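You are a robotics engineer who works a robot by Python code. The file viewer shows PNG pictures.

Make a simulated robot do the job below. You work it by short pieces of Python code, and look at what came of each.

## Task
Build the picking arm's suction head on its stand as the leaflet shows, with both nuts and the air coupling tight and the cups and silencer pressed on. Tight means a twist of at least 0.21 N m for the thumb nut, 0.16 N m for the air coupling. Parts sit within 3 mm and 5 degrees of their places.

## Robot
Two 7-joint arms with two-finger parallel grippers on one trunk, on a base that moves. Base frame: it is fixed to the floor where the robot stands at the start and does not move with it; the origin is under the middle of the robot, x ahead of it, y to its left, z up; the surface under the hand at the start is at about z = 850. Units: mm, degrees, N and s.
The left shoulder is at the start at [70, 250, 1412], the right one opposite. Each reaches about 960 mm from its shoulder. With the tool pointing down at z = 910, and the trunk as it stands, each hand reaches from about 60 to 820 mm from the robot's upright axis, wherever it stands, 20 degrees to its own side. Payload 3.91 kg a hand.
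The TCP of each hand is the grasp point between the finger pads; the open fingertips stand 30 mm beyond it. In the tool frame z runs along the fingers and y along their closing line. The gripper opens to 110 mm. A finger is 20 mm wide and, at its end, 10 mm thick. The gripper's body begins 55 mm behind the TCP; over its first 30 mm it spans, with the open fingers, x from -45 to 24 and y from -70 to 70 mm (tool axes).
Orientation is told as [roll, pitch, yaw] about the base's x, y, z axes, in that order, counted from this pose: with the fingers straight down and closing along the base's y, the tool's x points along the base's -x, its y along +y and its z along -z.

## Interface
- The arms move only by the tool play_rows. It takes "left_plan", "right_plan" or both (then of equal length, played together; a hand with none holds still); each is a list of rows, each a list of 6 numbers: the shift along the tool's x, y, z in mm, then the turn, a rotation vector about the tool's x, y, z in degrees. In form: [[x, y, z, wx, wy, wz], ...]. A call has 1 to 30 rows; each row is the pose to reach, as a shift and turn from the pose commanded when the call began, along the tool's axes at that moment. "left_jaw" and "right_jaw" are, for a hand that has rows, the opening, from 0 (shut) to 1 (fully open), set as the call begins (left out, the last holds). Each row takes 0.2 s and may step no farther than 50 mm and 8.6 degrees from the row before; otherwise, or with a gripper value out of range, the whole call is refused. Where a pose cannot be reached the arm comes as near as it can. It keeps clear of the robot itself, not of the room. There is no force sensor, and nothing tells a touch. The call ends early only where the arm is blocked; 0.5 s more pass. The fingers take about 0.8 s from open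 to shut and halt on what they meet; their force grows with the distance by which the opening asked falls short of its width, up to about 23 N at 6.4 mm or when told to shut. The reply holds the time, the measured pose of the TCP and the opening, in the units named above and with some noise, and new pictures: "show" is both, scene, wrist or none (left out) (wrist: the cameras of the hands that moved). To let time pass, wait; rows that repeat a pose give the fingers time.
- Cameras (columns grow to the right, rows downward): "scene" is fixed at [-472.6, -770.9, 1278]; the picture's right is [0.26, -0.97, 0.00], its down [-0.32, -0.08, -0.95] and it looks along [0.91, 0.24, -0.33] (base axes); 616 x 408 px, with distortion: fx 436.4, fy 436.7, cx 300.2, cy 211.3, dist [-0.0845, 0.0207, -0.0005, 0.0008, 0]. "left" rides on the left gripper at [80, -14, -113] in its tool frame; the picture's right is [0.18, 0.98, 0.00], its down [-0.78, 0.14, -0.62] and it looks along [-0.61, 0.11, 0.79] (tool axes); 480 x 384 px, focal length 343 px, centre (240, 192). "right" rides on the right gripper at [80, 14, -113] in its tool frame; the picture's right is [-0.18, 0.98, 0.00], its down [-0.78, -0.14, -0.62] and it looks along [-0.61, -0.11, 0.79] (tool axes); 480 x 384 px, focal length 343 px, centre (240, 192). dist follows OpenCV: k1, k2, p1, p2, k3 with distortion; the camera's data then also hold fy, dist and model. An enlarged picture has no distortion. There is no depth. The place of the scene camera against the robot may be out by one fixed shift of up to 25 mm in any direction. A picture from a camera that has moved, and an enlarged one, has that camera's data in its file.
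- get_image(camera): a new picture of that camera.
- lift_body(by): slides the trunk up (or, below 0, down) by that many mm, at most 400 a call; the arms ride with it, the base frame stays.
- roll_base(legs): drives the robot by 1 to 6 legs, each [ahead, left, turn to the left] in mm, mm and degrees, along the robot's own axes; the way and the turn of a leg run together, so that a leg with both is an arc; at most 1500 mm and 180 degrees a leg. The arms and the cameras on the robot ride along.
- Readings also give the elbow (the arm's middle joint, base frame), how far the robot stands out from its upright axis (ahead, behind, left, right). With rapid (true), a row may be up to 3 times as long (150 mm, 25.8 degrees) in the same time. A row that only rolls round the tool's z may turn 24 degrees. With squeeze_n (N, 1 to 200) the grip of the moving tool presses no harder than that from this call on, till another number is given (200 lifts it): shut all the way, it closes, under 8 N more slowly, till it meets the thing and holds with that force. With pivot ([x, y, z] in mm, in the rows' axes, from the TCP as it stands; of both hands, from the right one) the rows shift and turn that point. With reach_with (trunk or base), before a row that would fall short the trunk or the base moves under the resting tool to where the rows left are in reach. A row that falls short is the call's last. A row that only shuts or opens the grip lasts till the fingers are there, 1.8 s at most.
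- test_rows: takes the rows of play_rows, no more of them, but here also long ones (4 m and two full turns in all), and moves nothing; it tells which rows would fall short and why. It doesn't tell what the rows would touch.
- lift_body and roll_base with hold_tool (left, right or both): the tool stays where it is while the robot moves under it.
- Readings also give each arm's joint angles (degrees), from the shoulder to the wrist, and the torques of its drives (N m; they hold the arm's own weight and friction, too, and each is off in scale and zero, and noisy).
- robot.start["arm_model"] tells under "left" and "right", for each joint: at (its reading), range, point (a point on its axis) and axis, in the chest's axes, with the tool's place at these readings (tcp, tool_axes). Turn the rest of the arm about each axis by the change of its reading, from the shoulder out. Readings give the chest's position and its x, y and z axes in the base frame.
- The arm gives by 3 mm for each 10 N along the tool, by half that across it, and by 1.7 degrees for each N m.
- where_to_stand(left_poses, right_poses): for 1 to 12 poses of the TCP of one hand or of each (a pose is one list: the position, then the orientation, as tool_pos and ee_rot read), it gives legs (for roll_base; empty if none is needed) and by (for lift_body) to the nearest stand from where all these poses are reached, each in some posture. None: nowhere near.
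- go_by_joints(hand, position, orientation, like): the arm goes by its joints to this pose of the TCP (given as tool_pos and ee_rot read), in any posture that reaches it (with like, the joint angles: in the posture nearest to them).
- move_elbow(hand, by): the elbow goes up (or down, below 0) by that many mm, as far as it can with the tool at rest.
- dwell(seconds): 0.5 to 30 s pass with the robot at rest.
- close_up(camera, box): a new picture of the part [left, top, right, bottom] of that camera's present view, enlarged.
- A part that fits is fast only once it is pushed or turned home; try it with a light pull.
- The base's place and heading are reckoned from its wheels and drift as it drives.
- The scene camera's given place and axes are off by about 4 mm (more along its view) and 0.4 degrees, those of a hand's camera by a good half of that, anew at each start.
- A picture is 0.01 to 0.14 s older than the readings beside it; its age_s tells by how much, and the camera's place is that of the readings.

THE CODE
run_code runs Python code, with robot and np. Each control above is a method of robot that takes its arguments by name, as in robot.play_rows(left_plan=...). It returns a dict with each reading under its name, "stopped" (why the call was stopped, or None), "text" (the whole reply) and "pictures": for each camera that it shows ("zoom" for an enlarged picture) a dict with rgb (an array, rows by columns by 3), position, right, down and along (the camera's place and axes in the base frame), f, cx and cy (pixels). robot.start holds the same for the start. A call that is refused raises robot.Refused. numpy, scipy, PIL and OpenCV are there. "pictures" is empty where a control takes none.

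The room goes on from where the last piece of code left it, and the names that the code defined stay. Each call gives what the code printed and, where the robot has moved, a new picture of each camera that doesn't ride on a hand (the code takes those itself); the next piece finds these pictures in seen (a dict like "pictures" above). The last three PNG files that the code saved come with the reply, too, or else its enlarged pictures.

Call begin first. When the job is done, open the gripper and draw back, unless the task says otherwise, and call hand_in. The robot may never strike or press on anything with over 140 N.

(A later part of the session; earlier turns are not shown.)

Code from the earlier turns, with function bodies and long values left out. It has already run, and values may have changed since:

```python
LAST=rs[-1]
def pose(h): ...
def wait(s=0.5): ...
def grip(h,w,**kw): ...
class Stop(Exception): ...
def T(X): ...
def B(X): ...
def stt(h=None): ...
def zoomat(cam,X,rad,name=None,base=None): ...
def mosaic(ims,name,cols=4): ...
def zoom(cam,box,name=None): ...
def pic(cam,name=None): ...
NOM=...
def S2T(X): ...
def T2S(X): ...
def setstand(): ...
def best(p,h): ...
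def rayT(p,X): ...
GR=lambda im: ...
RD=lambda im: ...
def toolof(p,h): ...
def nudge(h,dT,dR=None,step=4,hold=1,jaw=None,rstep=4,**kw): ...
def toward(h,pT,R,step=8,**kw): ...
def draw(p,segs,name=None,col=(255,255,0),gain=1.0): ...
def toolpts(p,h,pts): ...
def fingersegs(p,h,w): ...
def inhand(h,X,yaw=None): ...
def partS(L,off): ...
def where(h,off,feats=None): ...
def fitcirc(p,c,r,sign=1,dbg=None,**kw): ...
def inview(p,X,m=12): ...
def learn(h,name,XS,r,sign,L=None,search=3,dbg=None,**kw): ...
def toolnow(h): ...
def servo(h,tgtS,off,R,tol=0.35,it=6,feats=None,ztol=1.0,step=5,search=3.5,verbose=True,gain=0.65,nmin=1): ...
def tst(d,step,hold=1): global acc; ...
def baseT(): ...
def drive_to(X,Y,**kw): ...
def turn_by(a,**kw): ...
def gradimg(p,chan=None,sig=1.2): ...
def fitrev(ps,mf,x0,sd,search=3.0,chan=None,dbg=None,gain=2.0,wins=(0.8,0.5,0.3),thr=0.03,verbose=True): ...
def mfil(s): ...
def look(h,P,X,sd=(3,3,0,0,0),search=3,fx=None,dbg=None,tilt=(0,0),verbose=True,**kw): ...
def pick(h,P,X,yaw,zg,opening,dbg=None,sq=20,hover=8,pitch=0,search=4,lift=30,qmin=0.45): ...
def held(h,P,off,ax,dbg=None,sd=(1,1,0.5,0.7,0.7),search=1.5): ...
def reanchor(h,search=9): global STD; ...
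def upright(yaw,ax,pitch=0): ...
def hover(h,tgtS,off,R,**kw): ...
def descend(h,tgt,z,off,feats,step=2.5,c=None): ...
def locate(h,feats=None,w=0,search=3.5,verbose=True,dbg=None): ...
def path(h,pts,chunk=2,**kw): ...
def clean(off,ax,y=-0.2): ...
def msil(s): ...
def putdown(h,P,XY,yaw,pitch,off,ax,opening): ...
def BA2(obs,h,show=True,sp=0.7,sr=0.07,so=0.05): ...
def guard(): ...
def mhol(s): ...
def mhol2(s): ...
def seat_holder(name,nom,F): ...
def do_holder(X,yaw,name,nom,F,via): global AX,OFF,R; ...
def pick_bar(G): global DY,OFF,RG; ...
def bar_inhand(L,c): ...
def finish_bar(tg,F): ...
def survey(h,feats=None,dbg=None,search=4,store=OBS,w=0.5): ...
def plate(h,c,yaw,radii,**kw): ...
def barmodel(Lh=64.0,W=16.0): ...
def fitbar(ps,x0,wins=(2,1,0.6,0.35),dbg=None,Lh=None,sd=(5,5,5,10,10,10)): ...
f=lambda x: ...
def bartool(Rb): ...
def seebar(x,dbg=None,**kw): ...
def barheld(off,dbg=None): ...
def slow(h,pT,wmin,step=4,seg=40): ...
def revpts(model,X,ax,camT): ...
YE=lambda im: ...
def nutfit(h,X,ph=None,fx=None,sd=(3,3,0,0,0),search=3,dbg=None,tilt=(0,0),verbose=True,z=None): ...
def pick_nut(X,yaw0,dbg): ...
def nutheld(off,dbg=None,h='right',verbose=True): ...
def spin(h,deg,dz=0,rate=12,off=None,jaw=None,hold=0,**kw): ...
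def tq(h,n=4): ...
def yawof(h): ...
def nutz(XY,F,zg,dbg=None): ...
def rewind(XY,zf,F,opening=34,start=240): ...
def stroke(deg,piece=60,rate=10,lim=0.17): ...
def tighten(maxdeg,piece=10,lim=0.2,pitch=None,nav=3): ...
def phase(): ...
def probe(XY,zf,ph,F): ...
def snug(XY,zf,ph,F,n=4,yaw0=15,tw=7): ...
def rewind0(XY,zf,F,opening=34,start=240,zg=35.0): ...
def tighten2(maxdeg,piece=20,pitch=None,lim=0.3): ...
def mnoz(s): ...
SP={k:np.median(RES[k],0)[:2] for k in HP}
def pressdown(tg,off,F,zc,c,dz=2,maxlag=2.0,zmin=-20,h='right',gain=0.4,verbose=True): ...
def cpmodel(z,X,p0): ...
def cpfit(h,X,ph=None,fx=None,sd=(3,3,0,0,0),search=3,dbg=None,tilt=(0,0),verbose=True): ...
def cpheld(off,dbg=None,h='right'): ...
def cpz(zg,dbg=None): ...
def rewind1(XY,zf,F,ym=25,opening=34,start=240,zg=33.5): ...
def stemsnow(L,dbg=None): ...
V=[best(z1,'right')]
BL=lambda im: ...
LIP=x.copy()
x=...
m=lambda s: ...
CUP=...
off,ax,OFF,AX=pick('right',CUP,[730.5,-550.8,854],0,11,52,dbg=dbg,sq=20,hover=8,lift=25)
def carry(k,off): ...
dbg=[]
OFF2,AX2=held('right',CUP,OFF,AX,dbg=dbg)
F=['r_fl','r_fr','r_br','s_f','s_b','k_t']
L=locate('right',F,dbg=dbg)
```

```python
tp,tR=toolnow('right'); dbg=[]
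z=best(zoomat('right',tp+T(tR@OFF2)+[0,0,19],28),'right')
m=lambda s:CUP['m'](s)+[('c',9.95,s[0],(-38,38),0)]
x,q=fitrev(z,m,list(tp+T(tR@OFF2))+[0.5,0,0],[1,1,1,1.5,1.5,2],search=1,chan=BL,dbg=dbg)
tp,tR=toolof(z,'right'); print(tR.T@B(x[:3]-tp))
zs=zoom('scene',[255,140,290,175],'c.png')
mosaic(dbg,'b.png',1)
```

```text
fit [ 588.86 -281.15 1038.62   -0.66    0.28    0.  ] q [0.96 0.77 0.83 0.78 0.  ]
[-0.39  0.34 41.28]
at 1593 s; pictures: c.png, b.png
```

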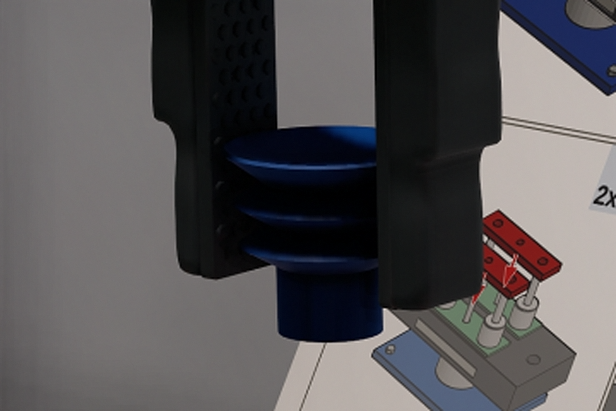

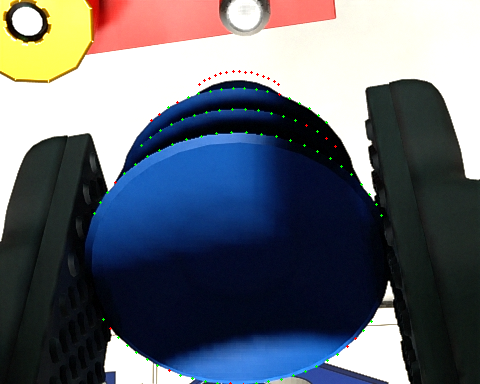

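```python
dbg=[]
x,q=fitrev(z,m,list(x[:5])+[3.3],[1,1,1,1.5,1.5,2],search=0,chan=None,dbg=dbg)
print(tR.T@B(x[:3]-tp))
x,q=fitrev(z,m,list(x[:3])+[0,0]+[3.3],[1,1,1,0,0,2],search=0,chan=None,dbg=dbg)
print(tR.T@B(x[:3]-tp))
mosaic(dbg,'b.png',2)
```

```text
fit [ 588.93 -281.2  1038.46   -0.63    0.29    3.  ] q [0.92 0.81 0.78 0.89 1.  ]
[-0.46  0.29 41.44]
fit [ 588.32 -280.97 1038.79    0.      0.      3.78] q [0.88 0.73 0.83 0.39 1.  ]
[ 0.15  0.52 41.1 ]
at 1593 s; pictures: b.png
```

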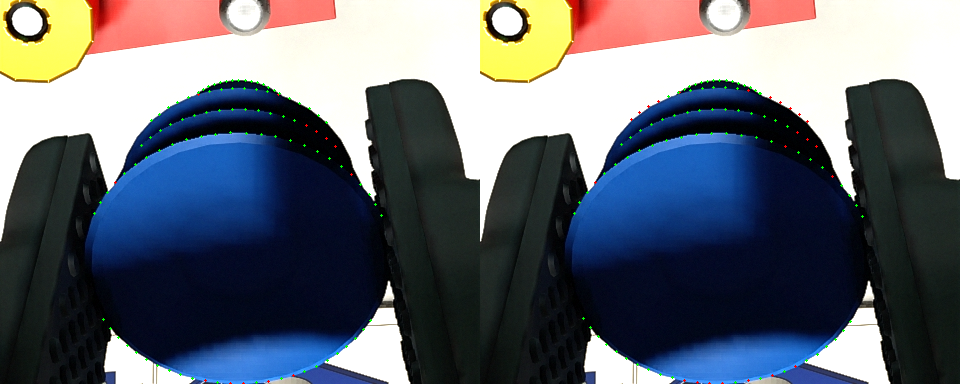

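```python
CUP=dict(m=lambda s:[('c',19.95,35,(-65,65),0),('c',19.95,35,(115,245),0),('c',17.95,25.07,(-45,45),0),('c',16.95,17,(-45,45),0)],H=35,r=20,view=28,chan=BL)
CUPH=dict(CUP,m=lambda s:CUP['m'](s)+[('c',9.95,0,(-36,36),0)],chan=None)
OFF=np.array([-0.3,0.35,38.4]); AX=np.array([0,0,-1.])
dbg=[]
OFF,AX=held('right',CUPH,OFF,AX,dbg=dbg,sd=(1,1,0.5,0.5,0.5))
R=upright(0,AX)
hover('right',[*SP['bl'],74],OFF,R,step=6)
F=['r_fl','r_fr','r_br','s_f','s_b','k_t']
L=servo('right',[*SP['bl'],69],OFF,R,feats=F,tol=0.3,it=5,nmin=2,step=3)
OFF,AX=held('right',CUPH,OFF,AX,dbg=dbg,sd=(1,1,0.5,0.5,0.5)); print(partS(L,OFF))
mosaic(dbg,'b.png',2); pic('right','a.png'); zoom('scene',[258,170,293,205],'c.png')
```

```text
held off [-0.43  0.3  38.41] was [-0.3   0.35 38.4 ] tilt [ 0.52 -0.08] q [0.92 0.81 0.78 0.89 1.  ]
 part [27.41 44.6  73.64] rot err [ 0.03 -0.18 -0.05] ['r_fr', 'r_br', 's_f', 's_b', 'k_t'] maxerr 0.11
 part [27.6  45.62 69.84] rot err [-0.03 -0.18 -0.06] ['r_fr', 'r_br', 's_f', 's_b', 'k_t'] maxerr 0.11
 part [27.09 44.56 69.9 ] rot err [ 0.02 -0.13 -0.05] ['r_fr', 'r_br', 's_f', 's_b', 'k_t'] maxerr 0.10
 part [27.77 45.44 68.85] rot err [ 0.   -0.21 -0.04] ['r_fr', 'r_br', 's_f', 's_b', 'k_t'] maxerr 0.07
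 part [27.66 45.43 68.91] rot err [-0.01 -0.2  -0.04] ['r_fr', 'r_br', 's_f', 's_b', 'k_t'] maxerr 0.06
held off [-0.42  0.28 38.45] was [-0.43  0.3  38.41] tilt [ 0.46 -0.03] q [0.92 0.96 0.89 0.94 1.  ]
[27.64 45.41 68.87]
at 1598 s; pictures: scene, b.png, a.png, c.png
```

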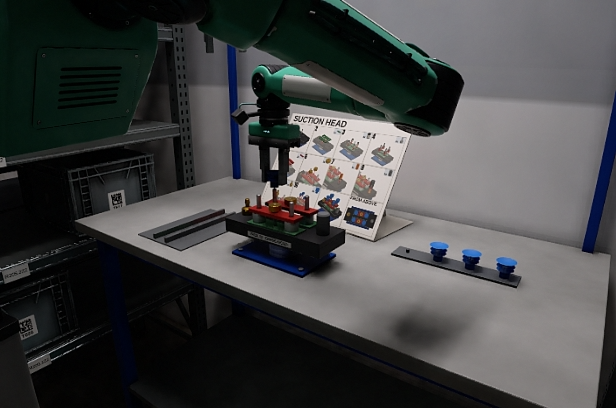

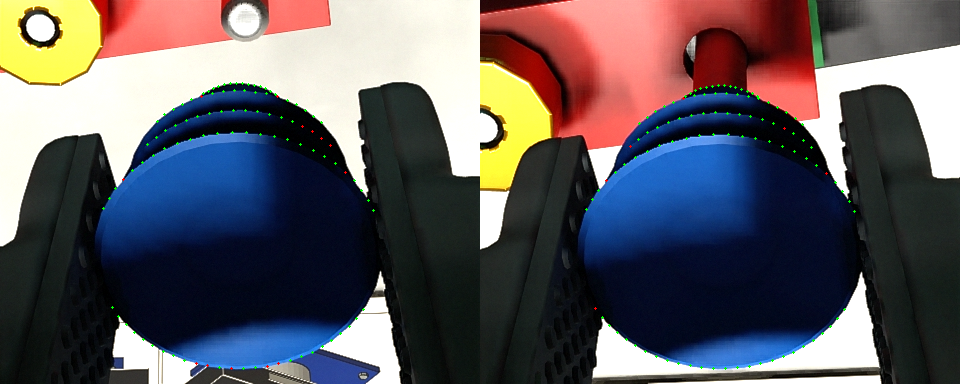

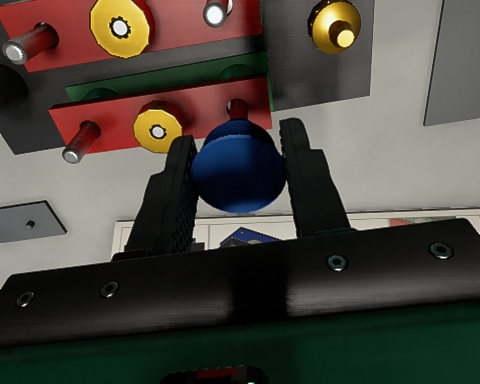

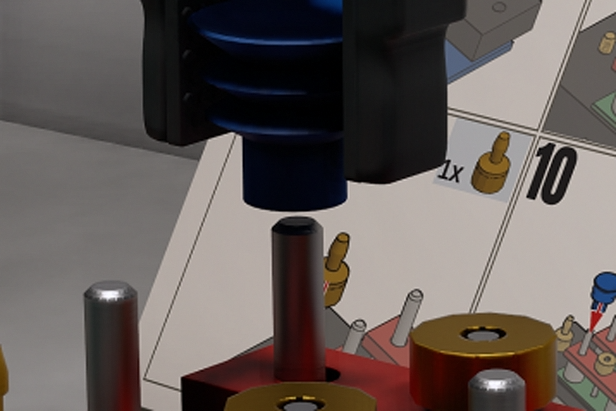

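```python
def cupnow(F,off,ax,dbg=None):
    L=locate('right',F,verbose=False)
    a=T(L['R']@ax); t=np.degrees(np.arctan(a[:2]/a[2]))
    x,q,tp,tR=look('right',CUPH,T(L['p']+L['R']@off),sd=(1,1,1,0.8,0.8),search=1,fx=L['fix'],tilt=t,verbose=False,dbg=dbg)
    a=np.array([np.tan(np.radians(x[3])),np.tan(np.radians(x[4])),1]); a/=np.linalg.norm(a)
    return L,T2S(x[:3]),x[3:5],q,tR.T@B(x[:3]-tp),tR.T@B(a)
def presscup(k,F,zc,c,dz=2,maxlag=2,zmin=45,gain=0.4):
    global O_,A_
    while zc>zmin:
        e=(S2T([*SP[k],0])-S2T([c[0],c[1],0]))*gain
        nudge('right',[e[0],e[1],-dz],step=1); zc-=dz
        L,cc,t,q,O_,A_=cupnow(F,O_,A_); c=partS(L,OFF)
        print('cmd %.1f'%zc,'hand',c,'lag %.1f'%(c[2]-zc),'cup',cc,'tilt',t,'q %.2f'%q.mean(),L['n'],LAST['right_joint torques'][:4],LAST['right_width'])
        if c[2]-zc>maxlag or np.hypot(*t)>4 or abs(cc[2]-c[2])>2.5: break
    return zc,c,L
O_,A_=OFF.copy(),AX.copy()
zc,c,L=presscup('bl',F,68.9,partS(L,OFF),dz=2,maxlag=2.5)
zoom('scene',[258,170,293,205],'c.png')
```

```text
cmd 66.9 hand [27.7  45.17 66.91] lag 0.0 cup [27.73 45.18 66.88] tilt [ 0.17 -0.01] q 0.89 5 [21.19, 1.04, 9.66, 3.64] 38.4
cmd 64.9 hand [26.89 44.48 64.5 ] lag -0.4 cup [26.89 44.52 64.53] tilt [0.16 0.01] q 0.94 5 [20.96, 1.16, 9.58, 3.44] 38.4
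cmd 62.9 hand [27.35 45.51 62.09] lag -0.8 cup [27.38 45.58 62.1 ] tilt [0.14 0.02] q 0.92 5 [20.46, 1.47, 9.17, 3.54] 38.4
cmd 60.9 hand [27.77 44.69 60.22] lag -0.7 cup [27.77 44.76 60.27] tilt [ 0.21 -0.09] q 0.90 5 [20.29, 1.93, 9.55, 3.55] 38.4
cmd 58.9 hand [27.22 44.81 58.25] lag -0.6 cup [27.36 44.87 58.28] tilt [0.31 0.18] q 0.90 5 [20.81, 1.42, 9.86, 3.46] 38.4
cmd 56.9 hand [27.1  45.16 56.51] lag -0.4 cup [27.26 45.2  56.54] tilt [0.21 0.15] q 0.87 5 [20.26, 0.98, 9.03, 3.34] 38.4
cmd 54.9 hand [27.34 45.58 53.64] lag -1.3 cup [27.51 45.59 53.61] tilt [0.31 0.27] q 0.85 5 [20.35, 1.34, 9.43, 4.15] 38.4
cmd 52.9 hand [27.41 45.14 51.42] lag -1.5 cup [27.59 45.2  51.41] tilt [0.25 0.15] q 0.84 5 [21.07, 1.14, 9.1, 3.43] 38.4
cmd 50.9 hand [27.39 45.19 52.41] lag 1.5 cup [27.72 45.23 52.44] tilt [-0.2   0.03] q 0.88 5 [19.28, 1.3, 8.29, 3.54] 38.4
cmd 48.9 hand [27.39 45.2  52.42] lag 3.5 cup [27.7  45.24 52.49] tilt [-0.15  0.04] q 0.87 5 [17.93, 1.62, 7.16, 2.12] 38.4
at 1607 s; pictures: scene, c.png
```

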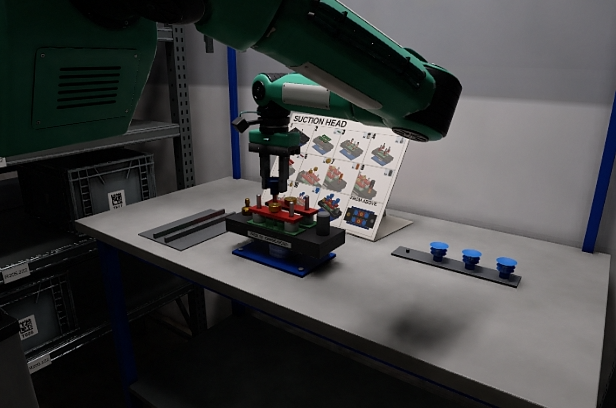

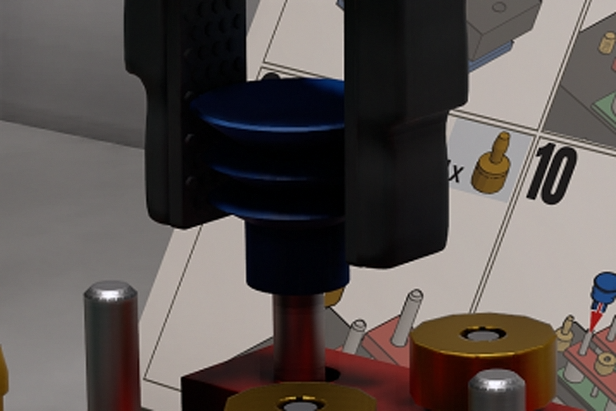

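```python
zc,c,L=presscup('bl',F,zc,c,dz=2,maxlag=6.5,zmin=40)
def lift_test(F,zc,steps):
    global O_,A_
    for d in steps:
        nudge('right',[0,0,d],step=1.5); zc+=d
        L,cc,t,q,O_,A_=cupnow(F,O_,A_); c=partS(L,OFF)
        print('cmd %.1f'%zc,'hand',c,'lag %.1f'%(c[2]-zc),'cup',cc,'tilt',t,'q %.2f'%q.mean(),L['n'],LAST['right_joint torques'][:4],LAST['right_width'])
    return zc,cc
zc,cc=lift_test(F,zc,[c[2]-zc-0.5,2,1.5])
```

```text
cmd 46.9 hand [27.43 45.25 52.41] lag 5.5 cup [27.77 45.3  52.42] tilt [-0.18  0.02] q 0.87 5 [16.49, 0.3, 5.6, 1.52] 38.4
cmd 44.9 hand [27.56 45.26 52.36] lag 7.5 cup [27.8  45.31 52.44] tilt [-0.09  0.04] q 0.87 5 [15.01, 1.22, 4.67, -0.26] 38.4
cmd 51.9 hand [27.55 45.24 52.36] lag 0.5 cup [27.91 45.31 52.42] tilt [-0.13  0.04] q 0.87 5 [20.61, 2.39, 9.48, 3.01] 38.4
cmd 53.9 hand [27.54 45.25 52.35] lag -1.5 cup [27.91 45.33 52.45] tilt [-0.07  0.07] q 0.87 5 [22.45, 2.43, 11.25, 3.24] 38.4
cmd 55.4 hand [27.54 45.24 52.36] lag -3.0 cup [27.94 45.34 52.45] tilt [-0.1   0.07] q 0.87 5 [23.81, 2.25, 11.45, 3.6] 38.4
at 1611 s; pictures: scene, 4700_zoom.png, 4701_zoom.png, 4703_zoom.png
```

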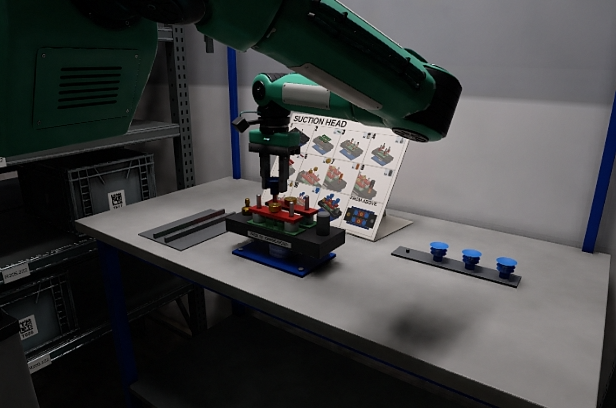

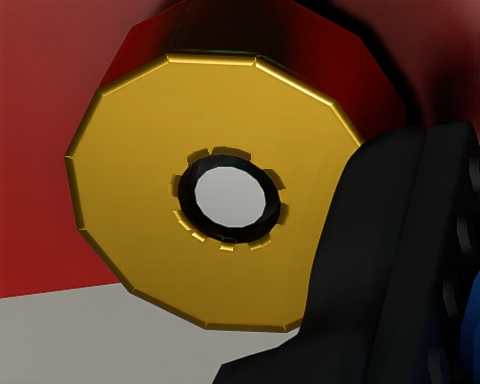

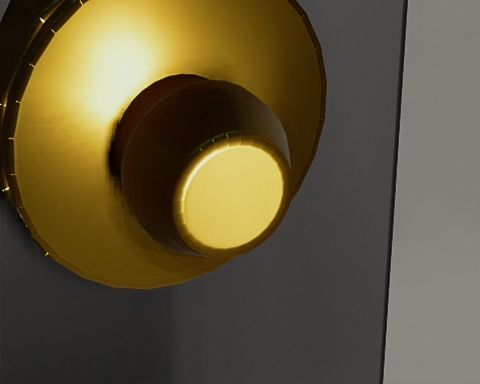

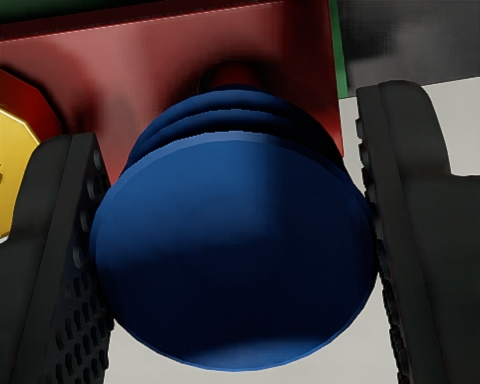

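```python
def letgo(zc,cc):
    nudge('right',[0,0,cc[2]-zc],step=1.5)
    grip('right',52); wait(0.5)
    nudge('right',[0,0,40],step=6); nudge('right',[0,0,1085-T(pose('right')[0])[2]],step=12)
letgo(zc,cc)
zoom('scene',[240,165,330,235],'c.png')
def fetch(Y,dbg):
    path('right',[(680,Y,1080,0),(730,Y,960,0)],jaw=52/110)
    off,ax,O,A=pick('right',CUP,[730.5,Y,857],0,8,52,dbg=dbg,sq=20,hover=8,lift=25)
    return held('right',CUPH,O,A,dbg=dbg,sd=(1,1,0.5,0.5,0.5))
dbg=[]
OFF,AX=fetch(-621,dbg); mosaic(dbg,'b.png',4); print(LAST['right_width'])
```

```text
(680, -621, 1080, 0) elb [ 369. -831. 1303.] q [62.0, 68.0, -69.0, 98.0, 79.0, -86.0, 38.0]
(730, -621, 960, 0) elb [ 408. -786. 1250.] q [56.0, 57.0, -73.0, 79.0, 74.0, -75.0, 31.0]
look [ 729.97 -620.56  857.      0.      0.  ] q [0.92 0.88 0.72 1.  ] rel [  1.09   0.78 -76.11]
look [ 729.86 -621.36  857.      0.      0.  ] q [0.81 0.   0.89 1.  ] rel [ -0.34   0.57 -35.73]
width 38.6
look [ 730.1  -620.96  856.67    0.      0.  ] q [0.65 0.81 0.89 0.94] rel [  0.72   0.19 -37.52]
held off [-1.01  0.05 38.28] was [-0.54  0.31 37.52] tilt [-0.19  0.26] q [0.85 0.46 0.94 0.89]
held off [-0.82 -0.16 37.49] was [-1.01  0.05 38.28] tilt [0.17 0.7 ] q [0.88 0.96 0.94 0.94 0.93]
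38.6
at 1632 s; pictures: scene, c.png, b.png
```

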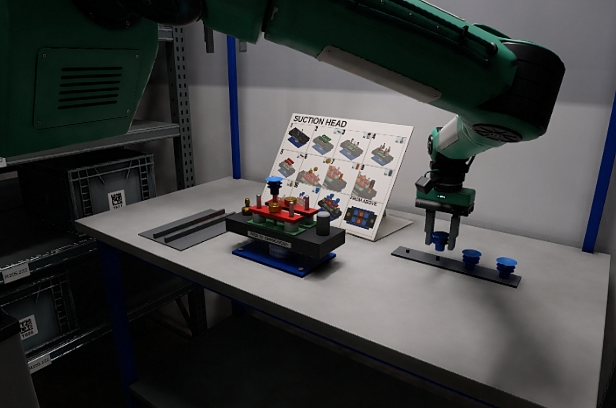

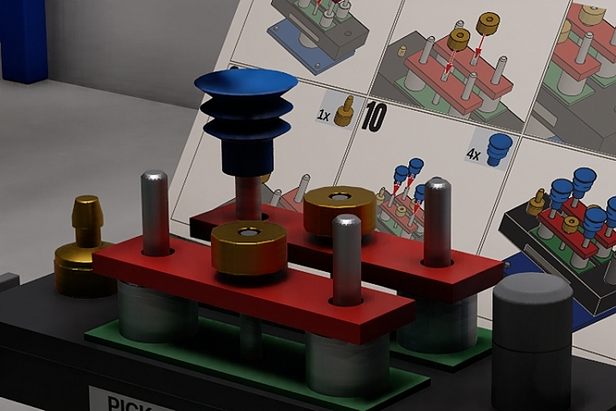

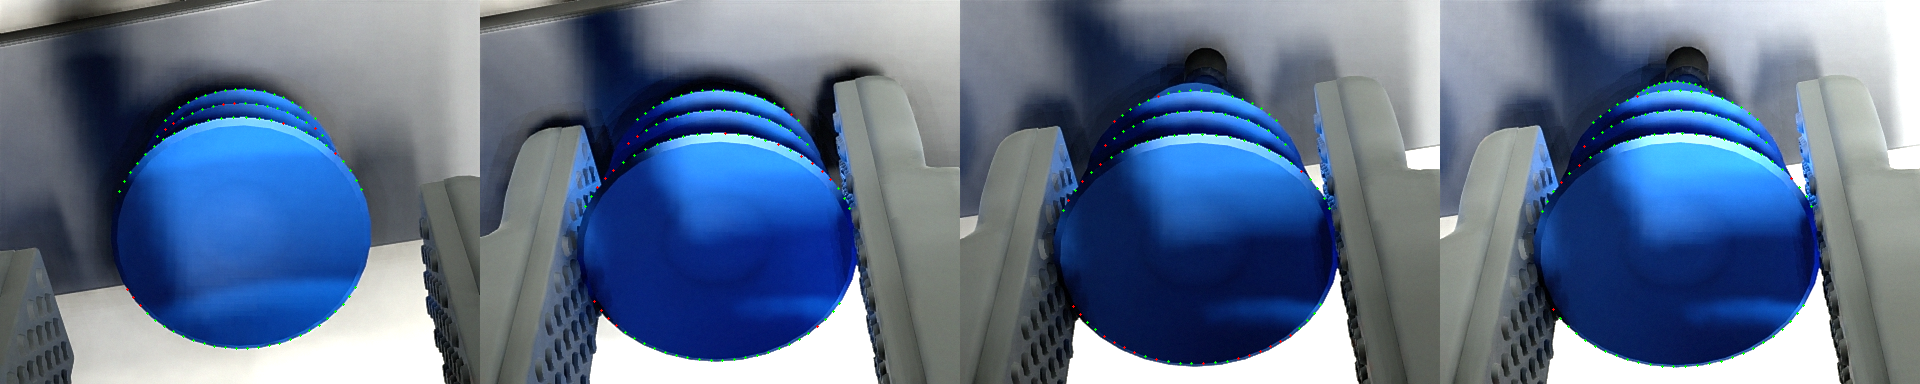

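```python
def lineup(k,F,dbg):
    global OFF,AX,R
    carry(k,OFF)
    OFF,AX=held('right',CUPH,OFF,AX,dbg=dbg,sd=(1,1,0.7,0.7,0.7))
    R=upright(0,AX)
    L=locate('right',F); c=partS(L,OFF); print(c)
    if np.hypot(*(c[:2]-SP[k]))>3: raise Stop('off')
    hover('right',[*SP[k],75],OFF,R,step=6)
    OFF,AX=held('right',CUPH,OFF,AX,dbg=dbg,sd=(1,1,0.5,0.5,0.5))
    R=upright(0,AX)
    L=servo('right',[*SP[k],69],OFF,R,feats=F,tol=0.35,it=5,nmin=2,step=3)
    return L
F=['r_fl','r_fr','s_f','s_b','k_t']; dbg=[]
L=lineup('br',F,dbg)
mosaic(dbg,'b.png',2); pic('right','a.png'); zoom('scene',[285,175,320,210],'c.png')
```

```text
left T [ 710.09  -21.42 1321.2 ] [ 0.1 -0.2 -0.1] w 110.1 q [97.2, 23.4, -80.0, 73.2, -87.7, 103.9, -139.3] elbT [ 418.  196. 1425.]
right T [ 588.01 -369.55 1080.6 ] [-0.3 -0.2  0.1] w 38.6 q [63.6, 45.6, -73.3, 114.7, 71.9, -95.2, 75.2] elbT [ 468. -720. 1248.]
held off [-0.86 -0.22 37.25] was [-0.82 -0.16 37.49] tilt [0.42 0.79] q [0.96 0.73 1.   0.83 1.  ]
loc right ['s_b'] maxerr 0.00 toolS [ 26.42 -44.09 153.04] rot [-0.28 -0.25  0.39] true-read [-0.85 -0.13  0.83]
[ 27.44 -44.49 115.8 ]
held off [-0.86 -0.22 37.37] was [-0.86 -0.22 37.25] tilt [0.32 0.8 ] q [0.92 0.92 0.94 0.78 0.86]
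 part [ 26.41 -45.63  74.76] rot err [ 0.23 -0.01  0.01] ['s_b'] maxerr 0.00
Traceback (most recent call last):
  File "code162", line 14, in <module>
    L=lineup('br',F,dbg)
  File "code162", line 11, in lineup
    L=servo('right',[*SP[k],69],OFF,R,feats=F,tol=0.35,it=5,nmin=2,step=3)
  File "code44", line 8, in servo
    if L['n']<nmin or L['err'].max()>0.3: raise Stop('poor fix')
                                          ^^^^^^^^^^^^^^^^^^^^^^
Stop: poor fix
at 1647 s; pictures: scene, 4750_zoom.png, 4755_zoom.png, 4757_zoom.png
```

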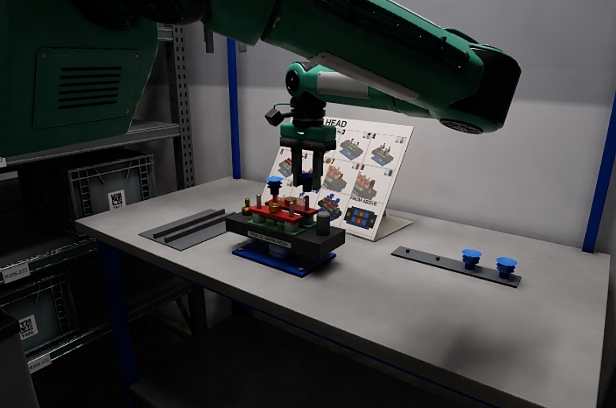

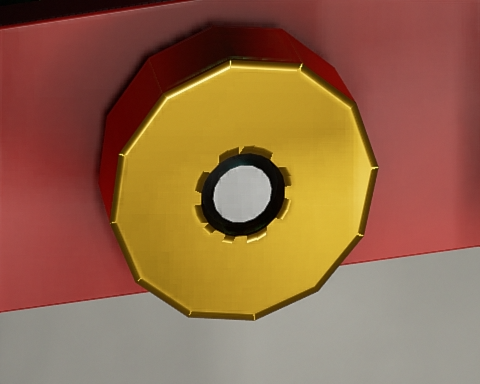

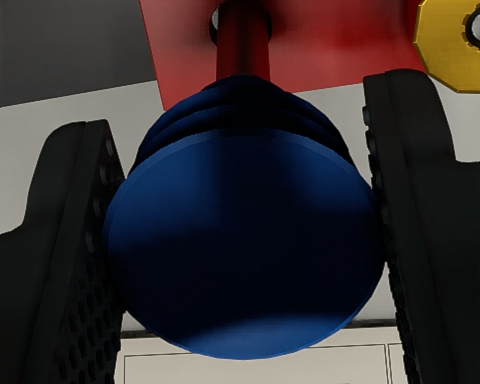

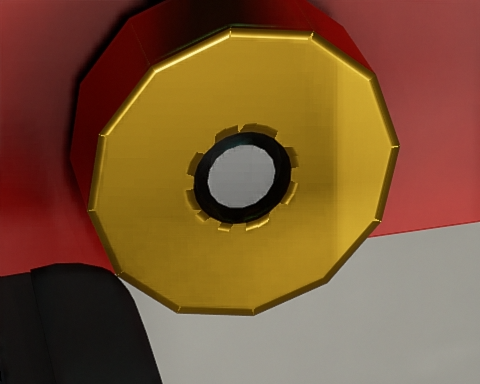

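```python
F=['r_br','r_bl','s_b','t_fr','s_f']; dbg=[]
NOM['t_fr']=[-27.68,-45.0,65.0,3.3,0]; setstand()
L=locate('right',F,dbg=dbg); print(partS(L,OFF))
F=['r_br','s_b']
L=servo('right',[*SP['br'],69],OFF,R,feats=F,tol=0.35,it=5,nmin=1,step=3)
mosaic(dbg,'b.png',4); pic('right','a.png'); zoom('scene',[290,175,325,210],'c.png')
```

```text
loc right ['r_br', 's_b'] maxerr 0.07 toolS [ 25.53 -45.87 112.66] rot [ 0.55  0.32 -0.  ] true-read [-0.42  0.22  0.24]
[ 26.17 -45.73  75.28]
 part [ 26.17 -45.73  75.3 ] rot err [ 0.24 -0.    0.  ] ['r_br', 's_b'] maxerr 0.07
 part [ 25.44 -46.18  69.67] rot err [0.15 0.14 0.06] ['r_br', 's_b'] maxerr 0.09
 part [ 26.88 -46.5   68.65] rot err [ 0.2  -0.03 -0.01] ['r_br', 's_b'] maxerr 0.02
 part [ 25.87 -45.72  68.77] rot err [0.16 0.02 0.05] ['r_br', 's_b'] maxerr 0.03
 part [ 26.4  -45.21  69.74] rot err [0.2  0.04 0.03] ['r_br', 's_b'] maxerr 0.06
 part [ 26.3  -45.2   69.96] rot err [0.17 0.05 0.07] ['r_br', 's_b'] maxerr 0.13
at 1650 s; pictures: scene, b.png, a.png, c.png
```

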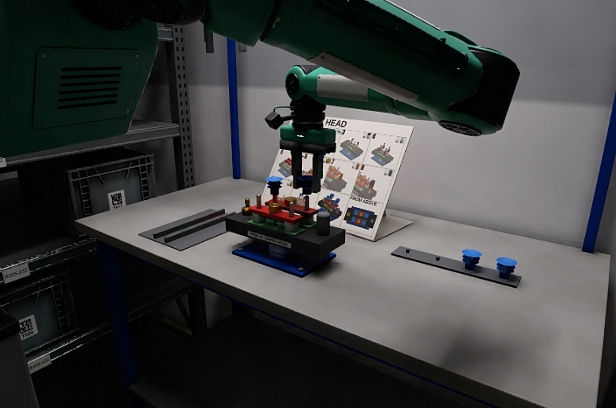

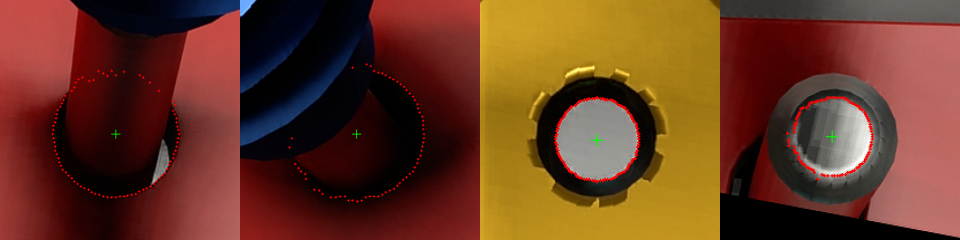

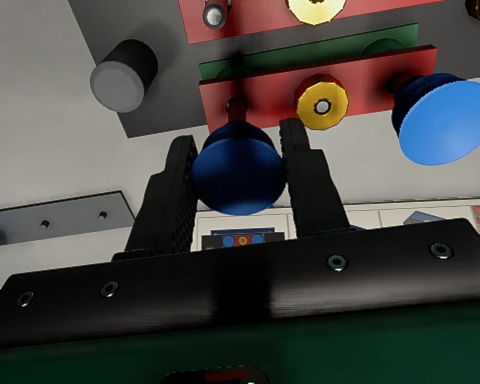

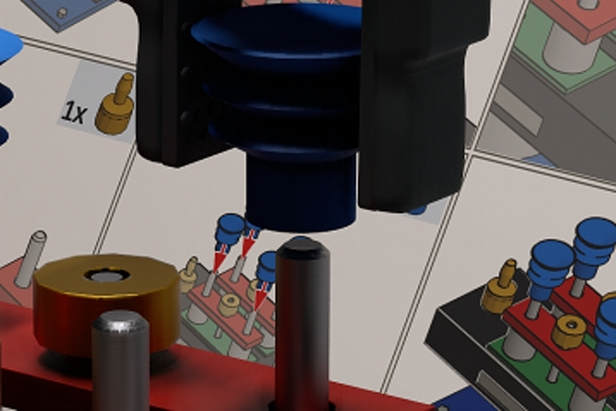

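```python
dbg=[]
c_,o=learn('right','k_s',[0,-105,44],12.9,0,L=L,dbg=dbg)
mosaic(dbg,'b.png',2)
if o['q']<0.7: del NOM['k_s']; setstand(); raise Stop('bad landmark')
F=['r_br','s_b','k_s']
O_,A_=OFF.copy(),AX.copy()
zc,c,L=presscup('br',F,69.5,partS(L,OFF),dz=2,maxlag=2.5)
zoom('scene',[290,175,325,210],'c.png')
```

```text
k_s [  -0.78 -104.2    44.  ] r 13.79 q 0.93
cmd 67.5 hand [ 26.53 -45.98  67.66] lag 0.2 cup [ 26.59 -46.01  67.59] tilt [0.03 0.19] q 0.93 3 [18.8, 4.78, 9.33, 3.14] 38.6
cmd 65.5 hand [ 26.19 -44.98  65.29] lag -0.2 cup [ 26.27 -45.01  65.2 ] tilt [-0.14  0.17] q 0.93 2 [18.92, 4.14, 9.45, 3.16] 38.6
cmd 63.5 hand [ 26.15 -45.56  62.9 ] lag -0.6 cup [ 26.17 -45.61  62.86] tilt [0.02 0.2 ] q 0.89 3 [18.88, 4.83, 9.3, 3.52] 38.6
cmd 61.5 hand [ 25.83 -45.86  61.29] lag -0.2 cup [ 25.89 -45.85  61.24] tilt [-0.2   0.19] q 0.89 3 [18.4, 4.65, 9.56, 3.07] 38.6
cmd 59.5 hand [ 26.38 -45.42  59.64] lag 0.1 cup [ 26.45 -45.42  59.65] tilt [-0.18  0.23] q 0.88 3 [19.31, 3.97, 9.4, 3.6] 38.6
cmd 57.5 hand [ 26.22 -46.04  57.32] lag -0.2 cup [ 26.31 -46.03  57.29] tilt [-0.15  0.14] q 0.84 3 [18.4, 3.7, 9.18, 3.52] 38.6
cmd 55.5 hand [ 26.67 -45.51  55.16] lag -0.3 cup [ 26.75 -45.56  55.11] tilt [-0.1   0.36] q 0.86 3 [18.85, 3.84, 9.31, 3.28] 38.6
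cmd 53.5 hand [ 26.67 -45.33  53.51] lag 0.0 cup [ 26.69 -45.37  53.44] tilt [-0.07  0.24] q 0.84 2 [18.28, 4.64, 9.74, 3.53] 38.6
cmd 51.5 hand [ 26.33 -45.63  53.23] lag 1.7 cup [ 26.33 -45.65  53.18] tilt [-0.17  0.2 ] q 0.82 2 [17.86, 4.33, 8.21, 3.06] 38.6
cmd 49.5 hand [ 26.36 -45.59  53.01] lag 3.5 cup [ 26.36 -45.6   53.  ] tilt [-0.25  0.16] q 0.80 3 [14.71, 3.59, 6.92, 1.77] 38.6
at 1659 s; pictures: scene, b.png, c.png
```

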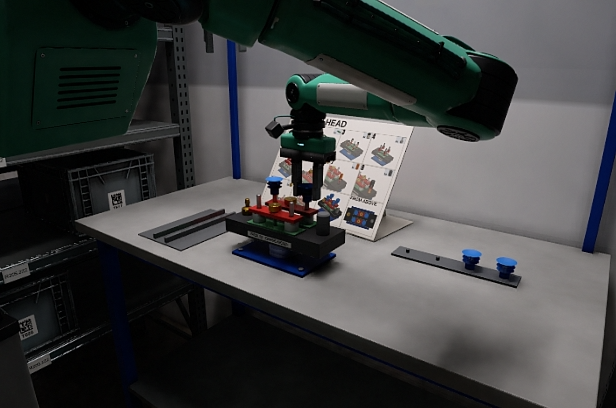

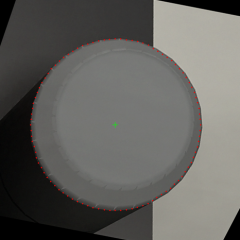

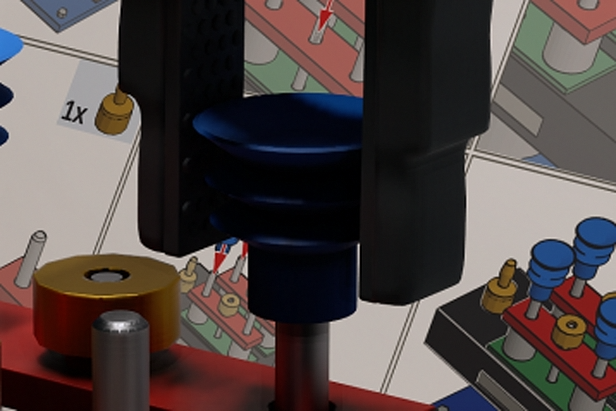

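```python
zc,c,L=presscup('br',F,zc,c,dz=2,maxlag=6.5,zmin=40)
zc,cc=lift_test(F,zc,[c[2]-zc-0.5,2,1.0])
zoom('scene',[260,170,325,215],'c.png')
```

```text
cmd 47.5 hand [ 26.4  -45.58  53.01] lag 5.5 cup [ 26.43 -45.6   52.94] tilt [-0.3   0.21] q 0.81 3 [12.92, 3.31, 5.16, 0.91] 38.6
cmd 45.5 hand [ 26.43 -45.58  53.04] lag 7.5 cup [ 26.34 -45.62  53.03] tilt [-0.14  0.11] q 0.82 3 [12.68, 3.34, 4.32, 0.71] 38.6
cmd 52.5 hand [ 26.38 -45.57  53.01] lag 0.5 cup [ 26.37 -45.58  53.  ] tilt [-0.11  0.11] q 0.86 3 [18.62, 4.81, 9.79, 3.48] 38.6
cmd 54.5 hand [ 26.24 -45.6   53.03] lag -1.5 cup [ 26.34 -45.61  53.  ] tilt [-0.25  0.09] q 0.86 3 [18.66, 5.52, 9.7, 4.14] 38.6
cmd 55.5 hand [ 25.76 -46.07  55.93] lag 0.4 cup [ 26.12 -46.06  55.89] tilt [-0.68  0.06] q 0.86 3 [18.98, 4.44, 9.03, 3.48] 38.6
at 1663 s; pictures: scene, c.png
```

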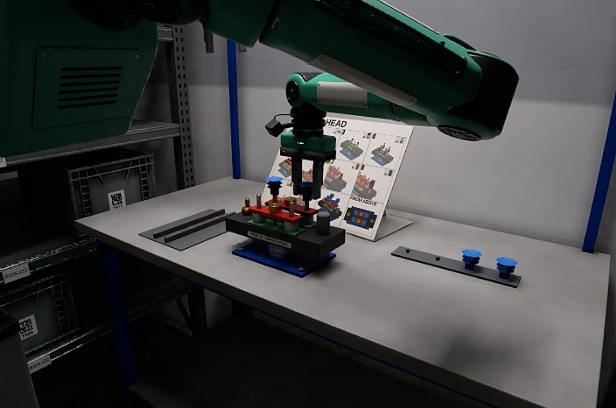

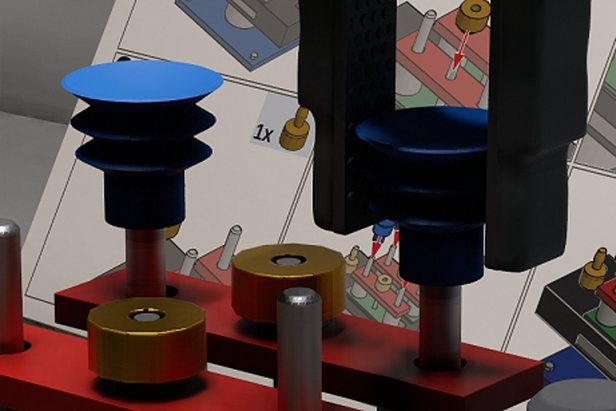

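```python
t0=tq('right',5); print('free',t0)
zc,c,L=presscup('br',F,55.7,partS(locate('right',F,verbose=False),OFF),dz=1.5,maxlag=7.8,zmin=40)
print(tq('right',5)-t0)
zc,cc=lift_test(F,zc,[c[2]-zc-1.0]); print(tq('right',5)-t0)
for d in (1.0,0.6,0.5):
    zc,cc=lift_test(F,zc,[d]); t=tq('right',5)-t0; print(t)
    if t[0]>1.3: break
zoom('scene',[260,170,325,215],'c.png')
```

```text
free [18.33  4.71  9.14  3.25  0.01 -0.23  0.03]
cmd 54.2 hand [ 26.05 -45.68  53.64] lag -0.6 cup [ 26.5  -45.65  53.56] tilt [-0.62  0.24] q 0.83 3 [18.45, 3.66, 9.43, 3.09] 38.6
cmd 52.7 hand [ 26.6  -45.68  53.07] lag 0.4 cup [ 26.68 -45.65  53.13] tilt [-0.14  0.28] q 0.84 2 [18.58, 4.51, 9.47, 3.43] 38.6
cmd 51.2 hand [ 26.4  -45.84  52.  ] lag 0.8 cup [ 26.55 -45.82  51.98] tilt [-0.32  0.08] q 0.84 2 [17.9, 4.51, 9.04, 3.42] 38.6
cmd 49.7 hand [ 26.51 -45.67  51.86] lag 2.2 cup [ 26.63 -45.66  51.83] tilt [-0.24  0.13] q 0.88 2 [17.49, 3.47, 7.84, 2.52] 38.6
cmd 48.2 hand [ 26.72 -45.41  51.74] lag 3.5 cup [ 26.76 -45.41  51.74] tilt [-0.23  0.11] q 0.84 2 [14.39, 4.25, 6.92, 1.99] 38.6
cmd 46.7 hand [ 26.72 -45.32  51.68] lag 5.0 cup [ 26.68 -45.32  51.7 ] tilt [-0.15  0.08] q 0.86 2 [14.28, 3.88, 5.55, 1.81] 38.6
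cmd 45.2 hand [ 26.68 -45.32  51.56] lag 6.4 cup [ 26.7  -45.31  51.54] tilt [-0.3 -0.1] q 0.91 3 [11.74, 5.52, 3.99, 1.17] 38.6
cmd 43.7 hand [ 26.75 -45.42  51.54] lag 7.8 cup [ 26.69 -45.38  51.55] tilt [-0.21 -0.16] q 0.86 2 [11.49, 5.29, 3.32, 1.05] 38.6
[-6.71  0.42 -5.45 -2.38 -0.12  0.13 -0.01]
cmd 50.5 hand [ 26.81 -45.42  51.82] lag 1.3 cup [ 26.6  -45.38  51.92] tilt [0.19 0.06] q 0.88 3 [17.07, 4.57, 8.06, 3.15] 38.6
[-1.65 -0.19 -1.28 -0.41 -0.05  0.27 -0.  ]
cmd 51.5 hand [ 26.69 -45.34  51.91] lag 0.4 cup [ 26.48 -45.32  51.99] tilt [0.25 0.08] q 0.87 2 [17.6, 4.66, 8.65, 3.33] 38.6
[-0.95 -0.51 -0.58 -0.09 -0.05  0.22 -0.  ]
cmd 52.1 hand [ 26.26 -45.4   52.03] lag -0.1 cup [ 26.07 -45.37  52.11] tilt [0.25 0.07] q 0.81 2 [18.26, 4.46, 9.32, 3.38] 38.6
[ 0.43 -0.51 -0.04  0.26 -0.08  0.24  0.01]
cmd 52.6 hand [ 26.45 -46.09  52.03] lag -0.6 cup [ 26.29 -46.08  52.11] tilt [0.17 0.07] q 0.89 2 [18.24, 4.66, 9.44, 3.13] 38.6
[ 0.45  0.08  0.11  0.11 -0.12  0.14  0.  ]
at 1687 s; pictures: scene, c.png
```

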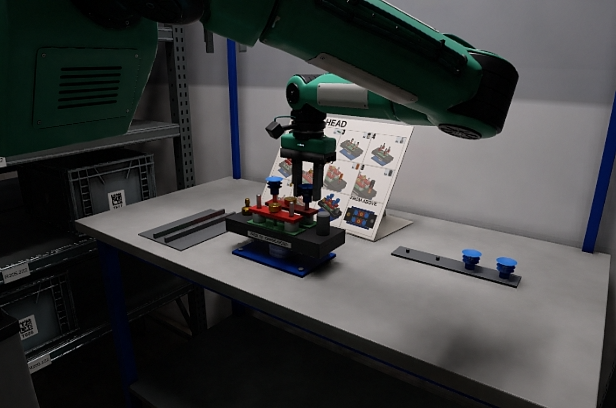

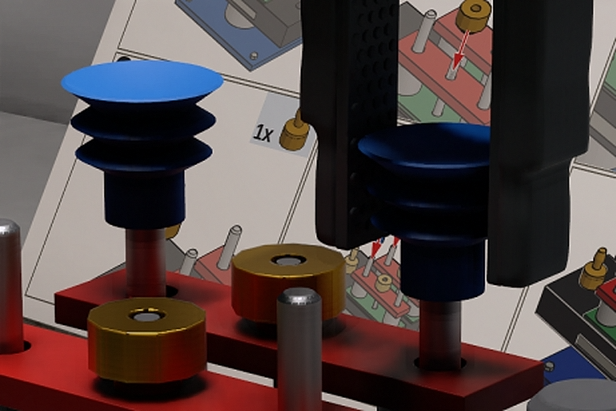

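```python
nudge('right',[0,0,17],step=2); wait(1.0)
dbg=[]
OFF,AX=held('right',CUPH,O_,A_,dbg=dbg,sd=(1,1,0.5,0.5,0.5)); R=upright(0,AX)
L=servo('right',[*SP['br'],69],OFF,R,feats=F,tol=0.5,it=4,nmin=2,step=3)
O_,A_=OFF.copy(),AX.copy()
zc,c,L=presscup('br',F,L['c'][2],partS(L,OFF),dz=2,maxlag=5,zmin=40)
zoom('scene',[260,170,325,215],'c.png')
```

```text
held off [-0.78 -0.19 37.39] was [-0.7  -0.21 37.29] tilt [0.11 0.74] q [0.92 0.88 1.   0.78 1.  ]
 part [ 26.36 -45.64  68.59] rot err [ 0.1  -0.15  0.06] ['r_br', 's_b', 'k_s'] maxerr 0.09
cmd 66.6 hand [ 25.89 -45.84  67.52] lag 0.9 cup [ 25.88 -45.88  67.55] tilt [0.16 0.14] q 0.93 3 [19.4, 3.91, 9.63, 3.34] 38.6
cmd 64.6 hand [ 26.55 -45.35  65.46] lag 0.9 cup [ 26.53 -45.39  65.5 ] tilt [0.27 0.19] q 0.87 3 [18.86, 4.11, 9.2, 3.67] 38.6
cmd 62.6 hand [ 26.07 -45.45  63.44] lag 0.8 cup [ 26.03 -45.47  63.52] tilt [0.14 0.17] q 0.92 2 [18.24, 4.59, 9.38, 3.54] 38.6
cmd 60.6 hand [ 25.93 -45.59  61.54] lag 0.9 cup [ 25.96 -45.59  61.54] tilt [0.13 0.15] q 0.92 3 [18.36, 4.23, 9.14, 3.53] 38.6
cmd 58.6 hand [ 26.07 -45.43  59.33] lag 0.7 cup [ 26.05 -45.44  59.42] tilt [0.12 0.17] q 0.85 2 [18.82, 3.47, 9.3, 3.09] 38.6
cmd 56.6 hand [ 25.84 -45.5   57.4 ] lag 0.8 cup [ 25.83 -45.58  57.44] tilt [0.02 0.28] q 0.85 3 [18.18, 4.54, 9.78, 3.37] 38.6
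cmd 54.6 hand [ 26.52 -45.91  55.63] lag 1.0 cup [ 26.5  -45.93  55.71] tilt [0.11 0.13] q 0.86 3 [18.81, 4.54, 9.37, 3.82] 38.6
cmd 52.6 hand [ 26.71 -45.57  53.55] lag 1.0 cup [ 26.66 -45.57  53.6 ] tilt [0.22 0.12] q 0.84 2 [18.84, 4.04, 9.32, 3.44] 38.6
cmd 50.6 hand [ 26.35 -45.51  52.6 ] lag 2.0 cup [ 26.36 -45.47  52.68] tilt [-0.12 -0.01] q 0.82 2 [17.68, 3.32, 8.0, 2.62] 38.6
cmd 48.6 hand [ 26.37 -45.48  52.64] lag 4.1 cup [ 26.47 -45.5   52.66] tilt [-0.15  0.05] q 0.83 2 [16.42, 3.22, 7.8, 2.28] 38.6
cmd 46.6 hand [ 26.35 -45.5   52.8 ] lag 6.2 cup [ 26.38 -45.51  52.91] tilt [-0.17  0.07] q 0.83 2 [14.87, 3.6, 5.77, 2.11] 38.6
at 1700 s; pictures: scene, c.png
```

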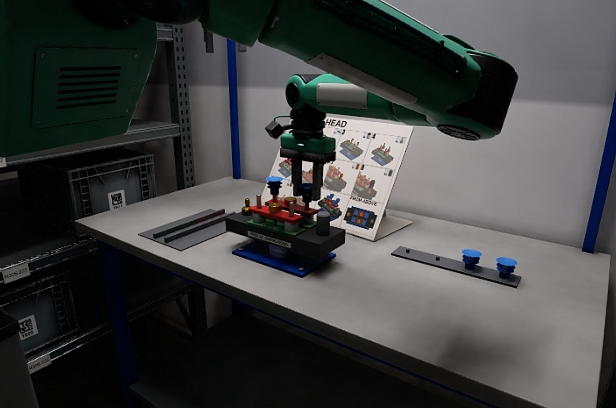

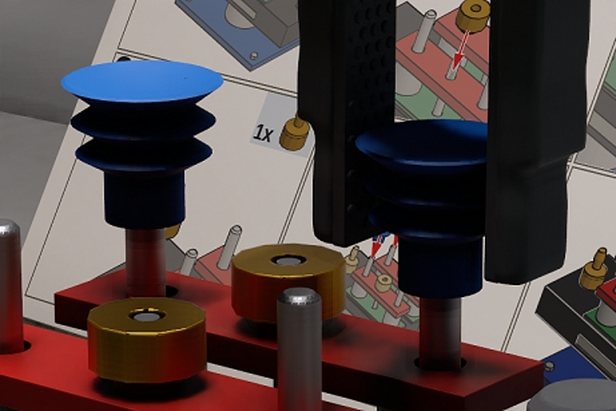

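```python
zc,cc=lift_test(F,zc,[51.5-zc]); print(tq('right',4)-t0)
for d in (0.7,0.6,0.4):
    zc,cc=lift_test(F,zc,[d]); t=tq('right',4)-t0; print(t)
    if t[0]>1.2 or t[2]>0.8: break
zoom('scene',[260,170,325,215],'c.png')
```

```text
cmd 51.5 hand [ 26.31 -45.56  53.11] lag 1.6 cup [ 26.33 -45.58  53.21] tilt [-0.02  0.11] q 0.81 2 [19.44, 2.87, 9.38, 2.43] 38.6
[ 0.16 -1.4   0.05 -0.73 -0.33  0.62  0.01]
cmd 52.2 hand [ 26.32 -45.52  52.98] lag 0.8 cup [ 26.46 -45.55  53.04] tilt [-0.19  0.09] q 0.86 2 [18.17, 4.53, 9.52, 3.7] 38.6
[ 0.33 -0.53  0.11  0.45  0.01  0.16  0.02]
cmd 52.8 hand [ 26.23 -45.52  52.94] lag 0.1 cup [ 26.37 -45.51  53.04] tilt [-0.16  0.  ] q 0.82 3 [20.44, 3.41, 10.54, 3.3] 38.6
[ 2.49 -1.04  2.05  0.43 -0.43  0.58  0.02]
at 1709 s; pictures: scene, c.png
```

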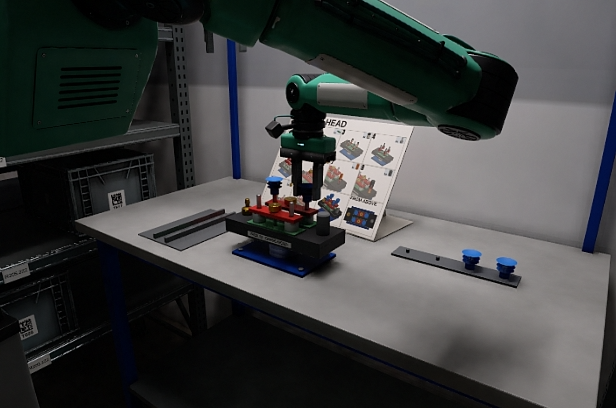

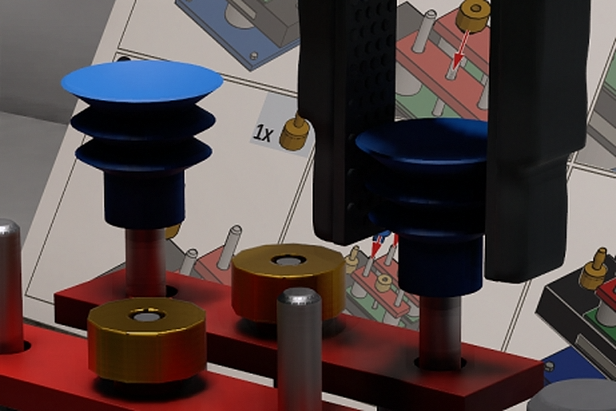

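```python
letgo(zc,[0,0,zc-1.8])
def cupcheck(ks,F,dbg=None):
    L=locate('right',F,w=0.5)
    for k in ks:
        x,q,tp,tR=look('right',CUP,S2T([*SP[k],52.7]),sd=(1,1,1.5,0,0),search=1,fx=L['fix'],verbose=False,dbg=dbg)
        print(k,T2S(x[:3]),'stem',SP[k],q)
    return L
path('right',[(545,-325,1080,0)],jaw=1.0); dbg=[]
cupcheck(['bl','br'],['r_fl','r_fr','s_f','s_b','k_t'],dbg)
zoom('scene',[260,170,325,215],'c.png'); mosaic(dbg,'b.png',2)
```

```text
(545, -325, 1080, 0) elb [ 483. -690. 1237.] q [64.0, 40.0, -75.0, 119.0, 71.0, -97.0, 84.0]
loc right ['r_fl', 'r_fr', 's_f', 's_b', 'k_t'] maxerr 0.04 toolS [-17.01   1.83 153.27] rot [0.05 0.02 0.4 ] true-read [ 0.25  0.66 -0.84]
bl [27.61 45.42 52.89] stem [27.52 45.25] [1.   1.   0.94 0.61]
br [ 26.39 -45.35  53.05] stem [ 26.37 -45.6 ] [0.96 1.   0.94 0.67]
at 1715 s; pictures: scene, c.png, b.png
```

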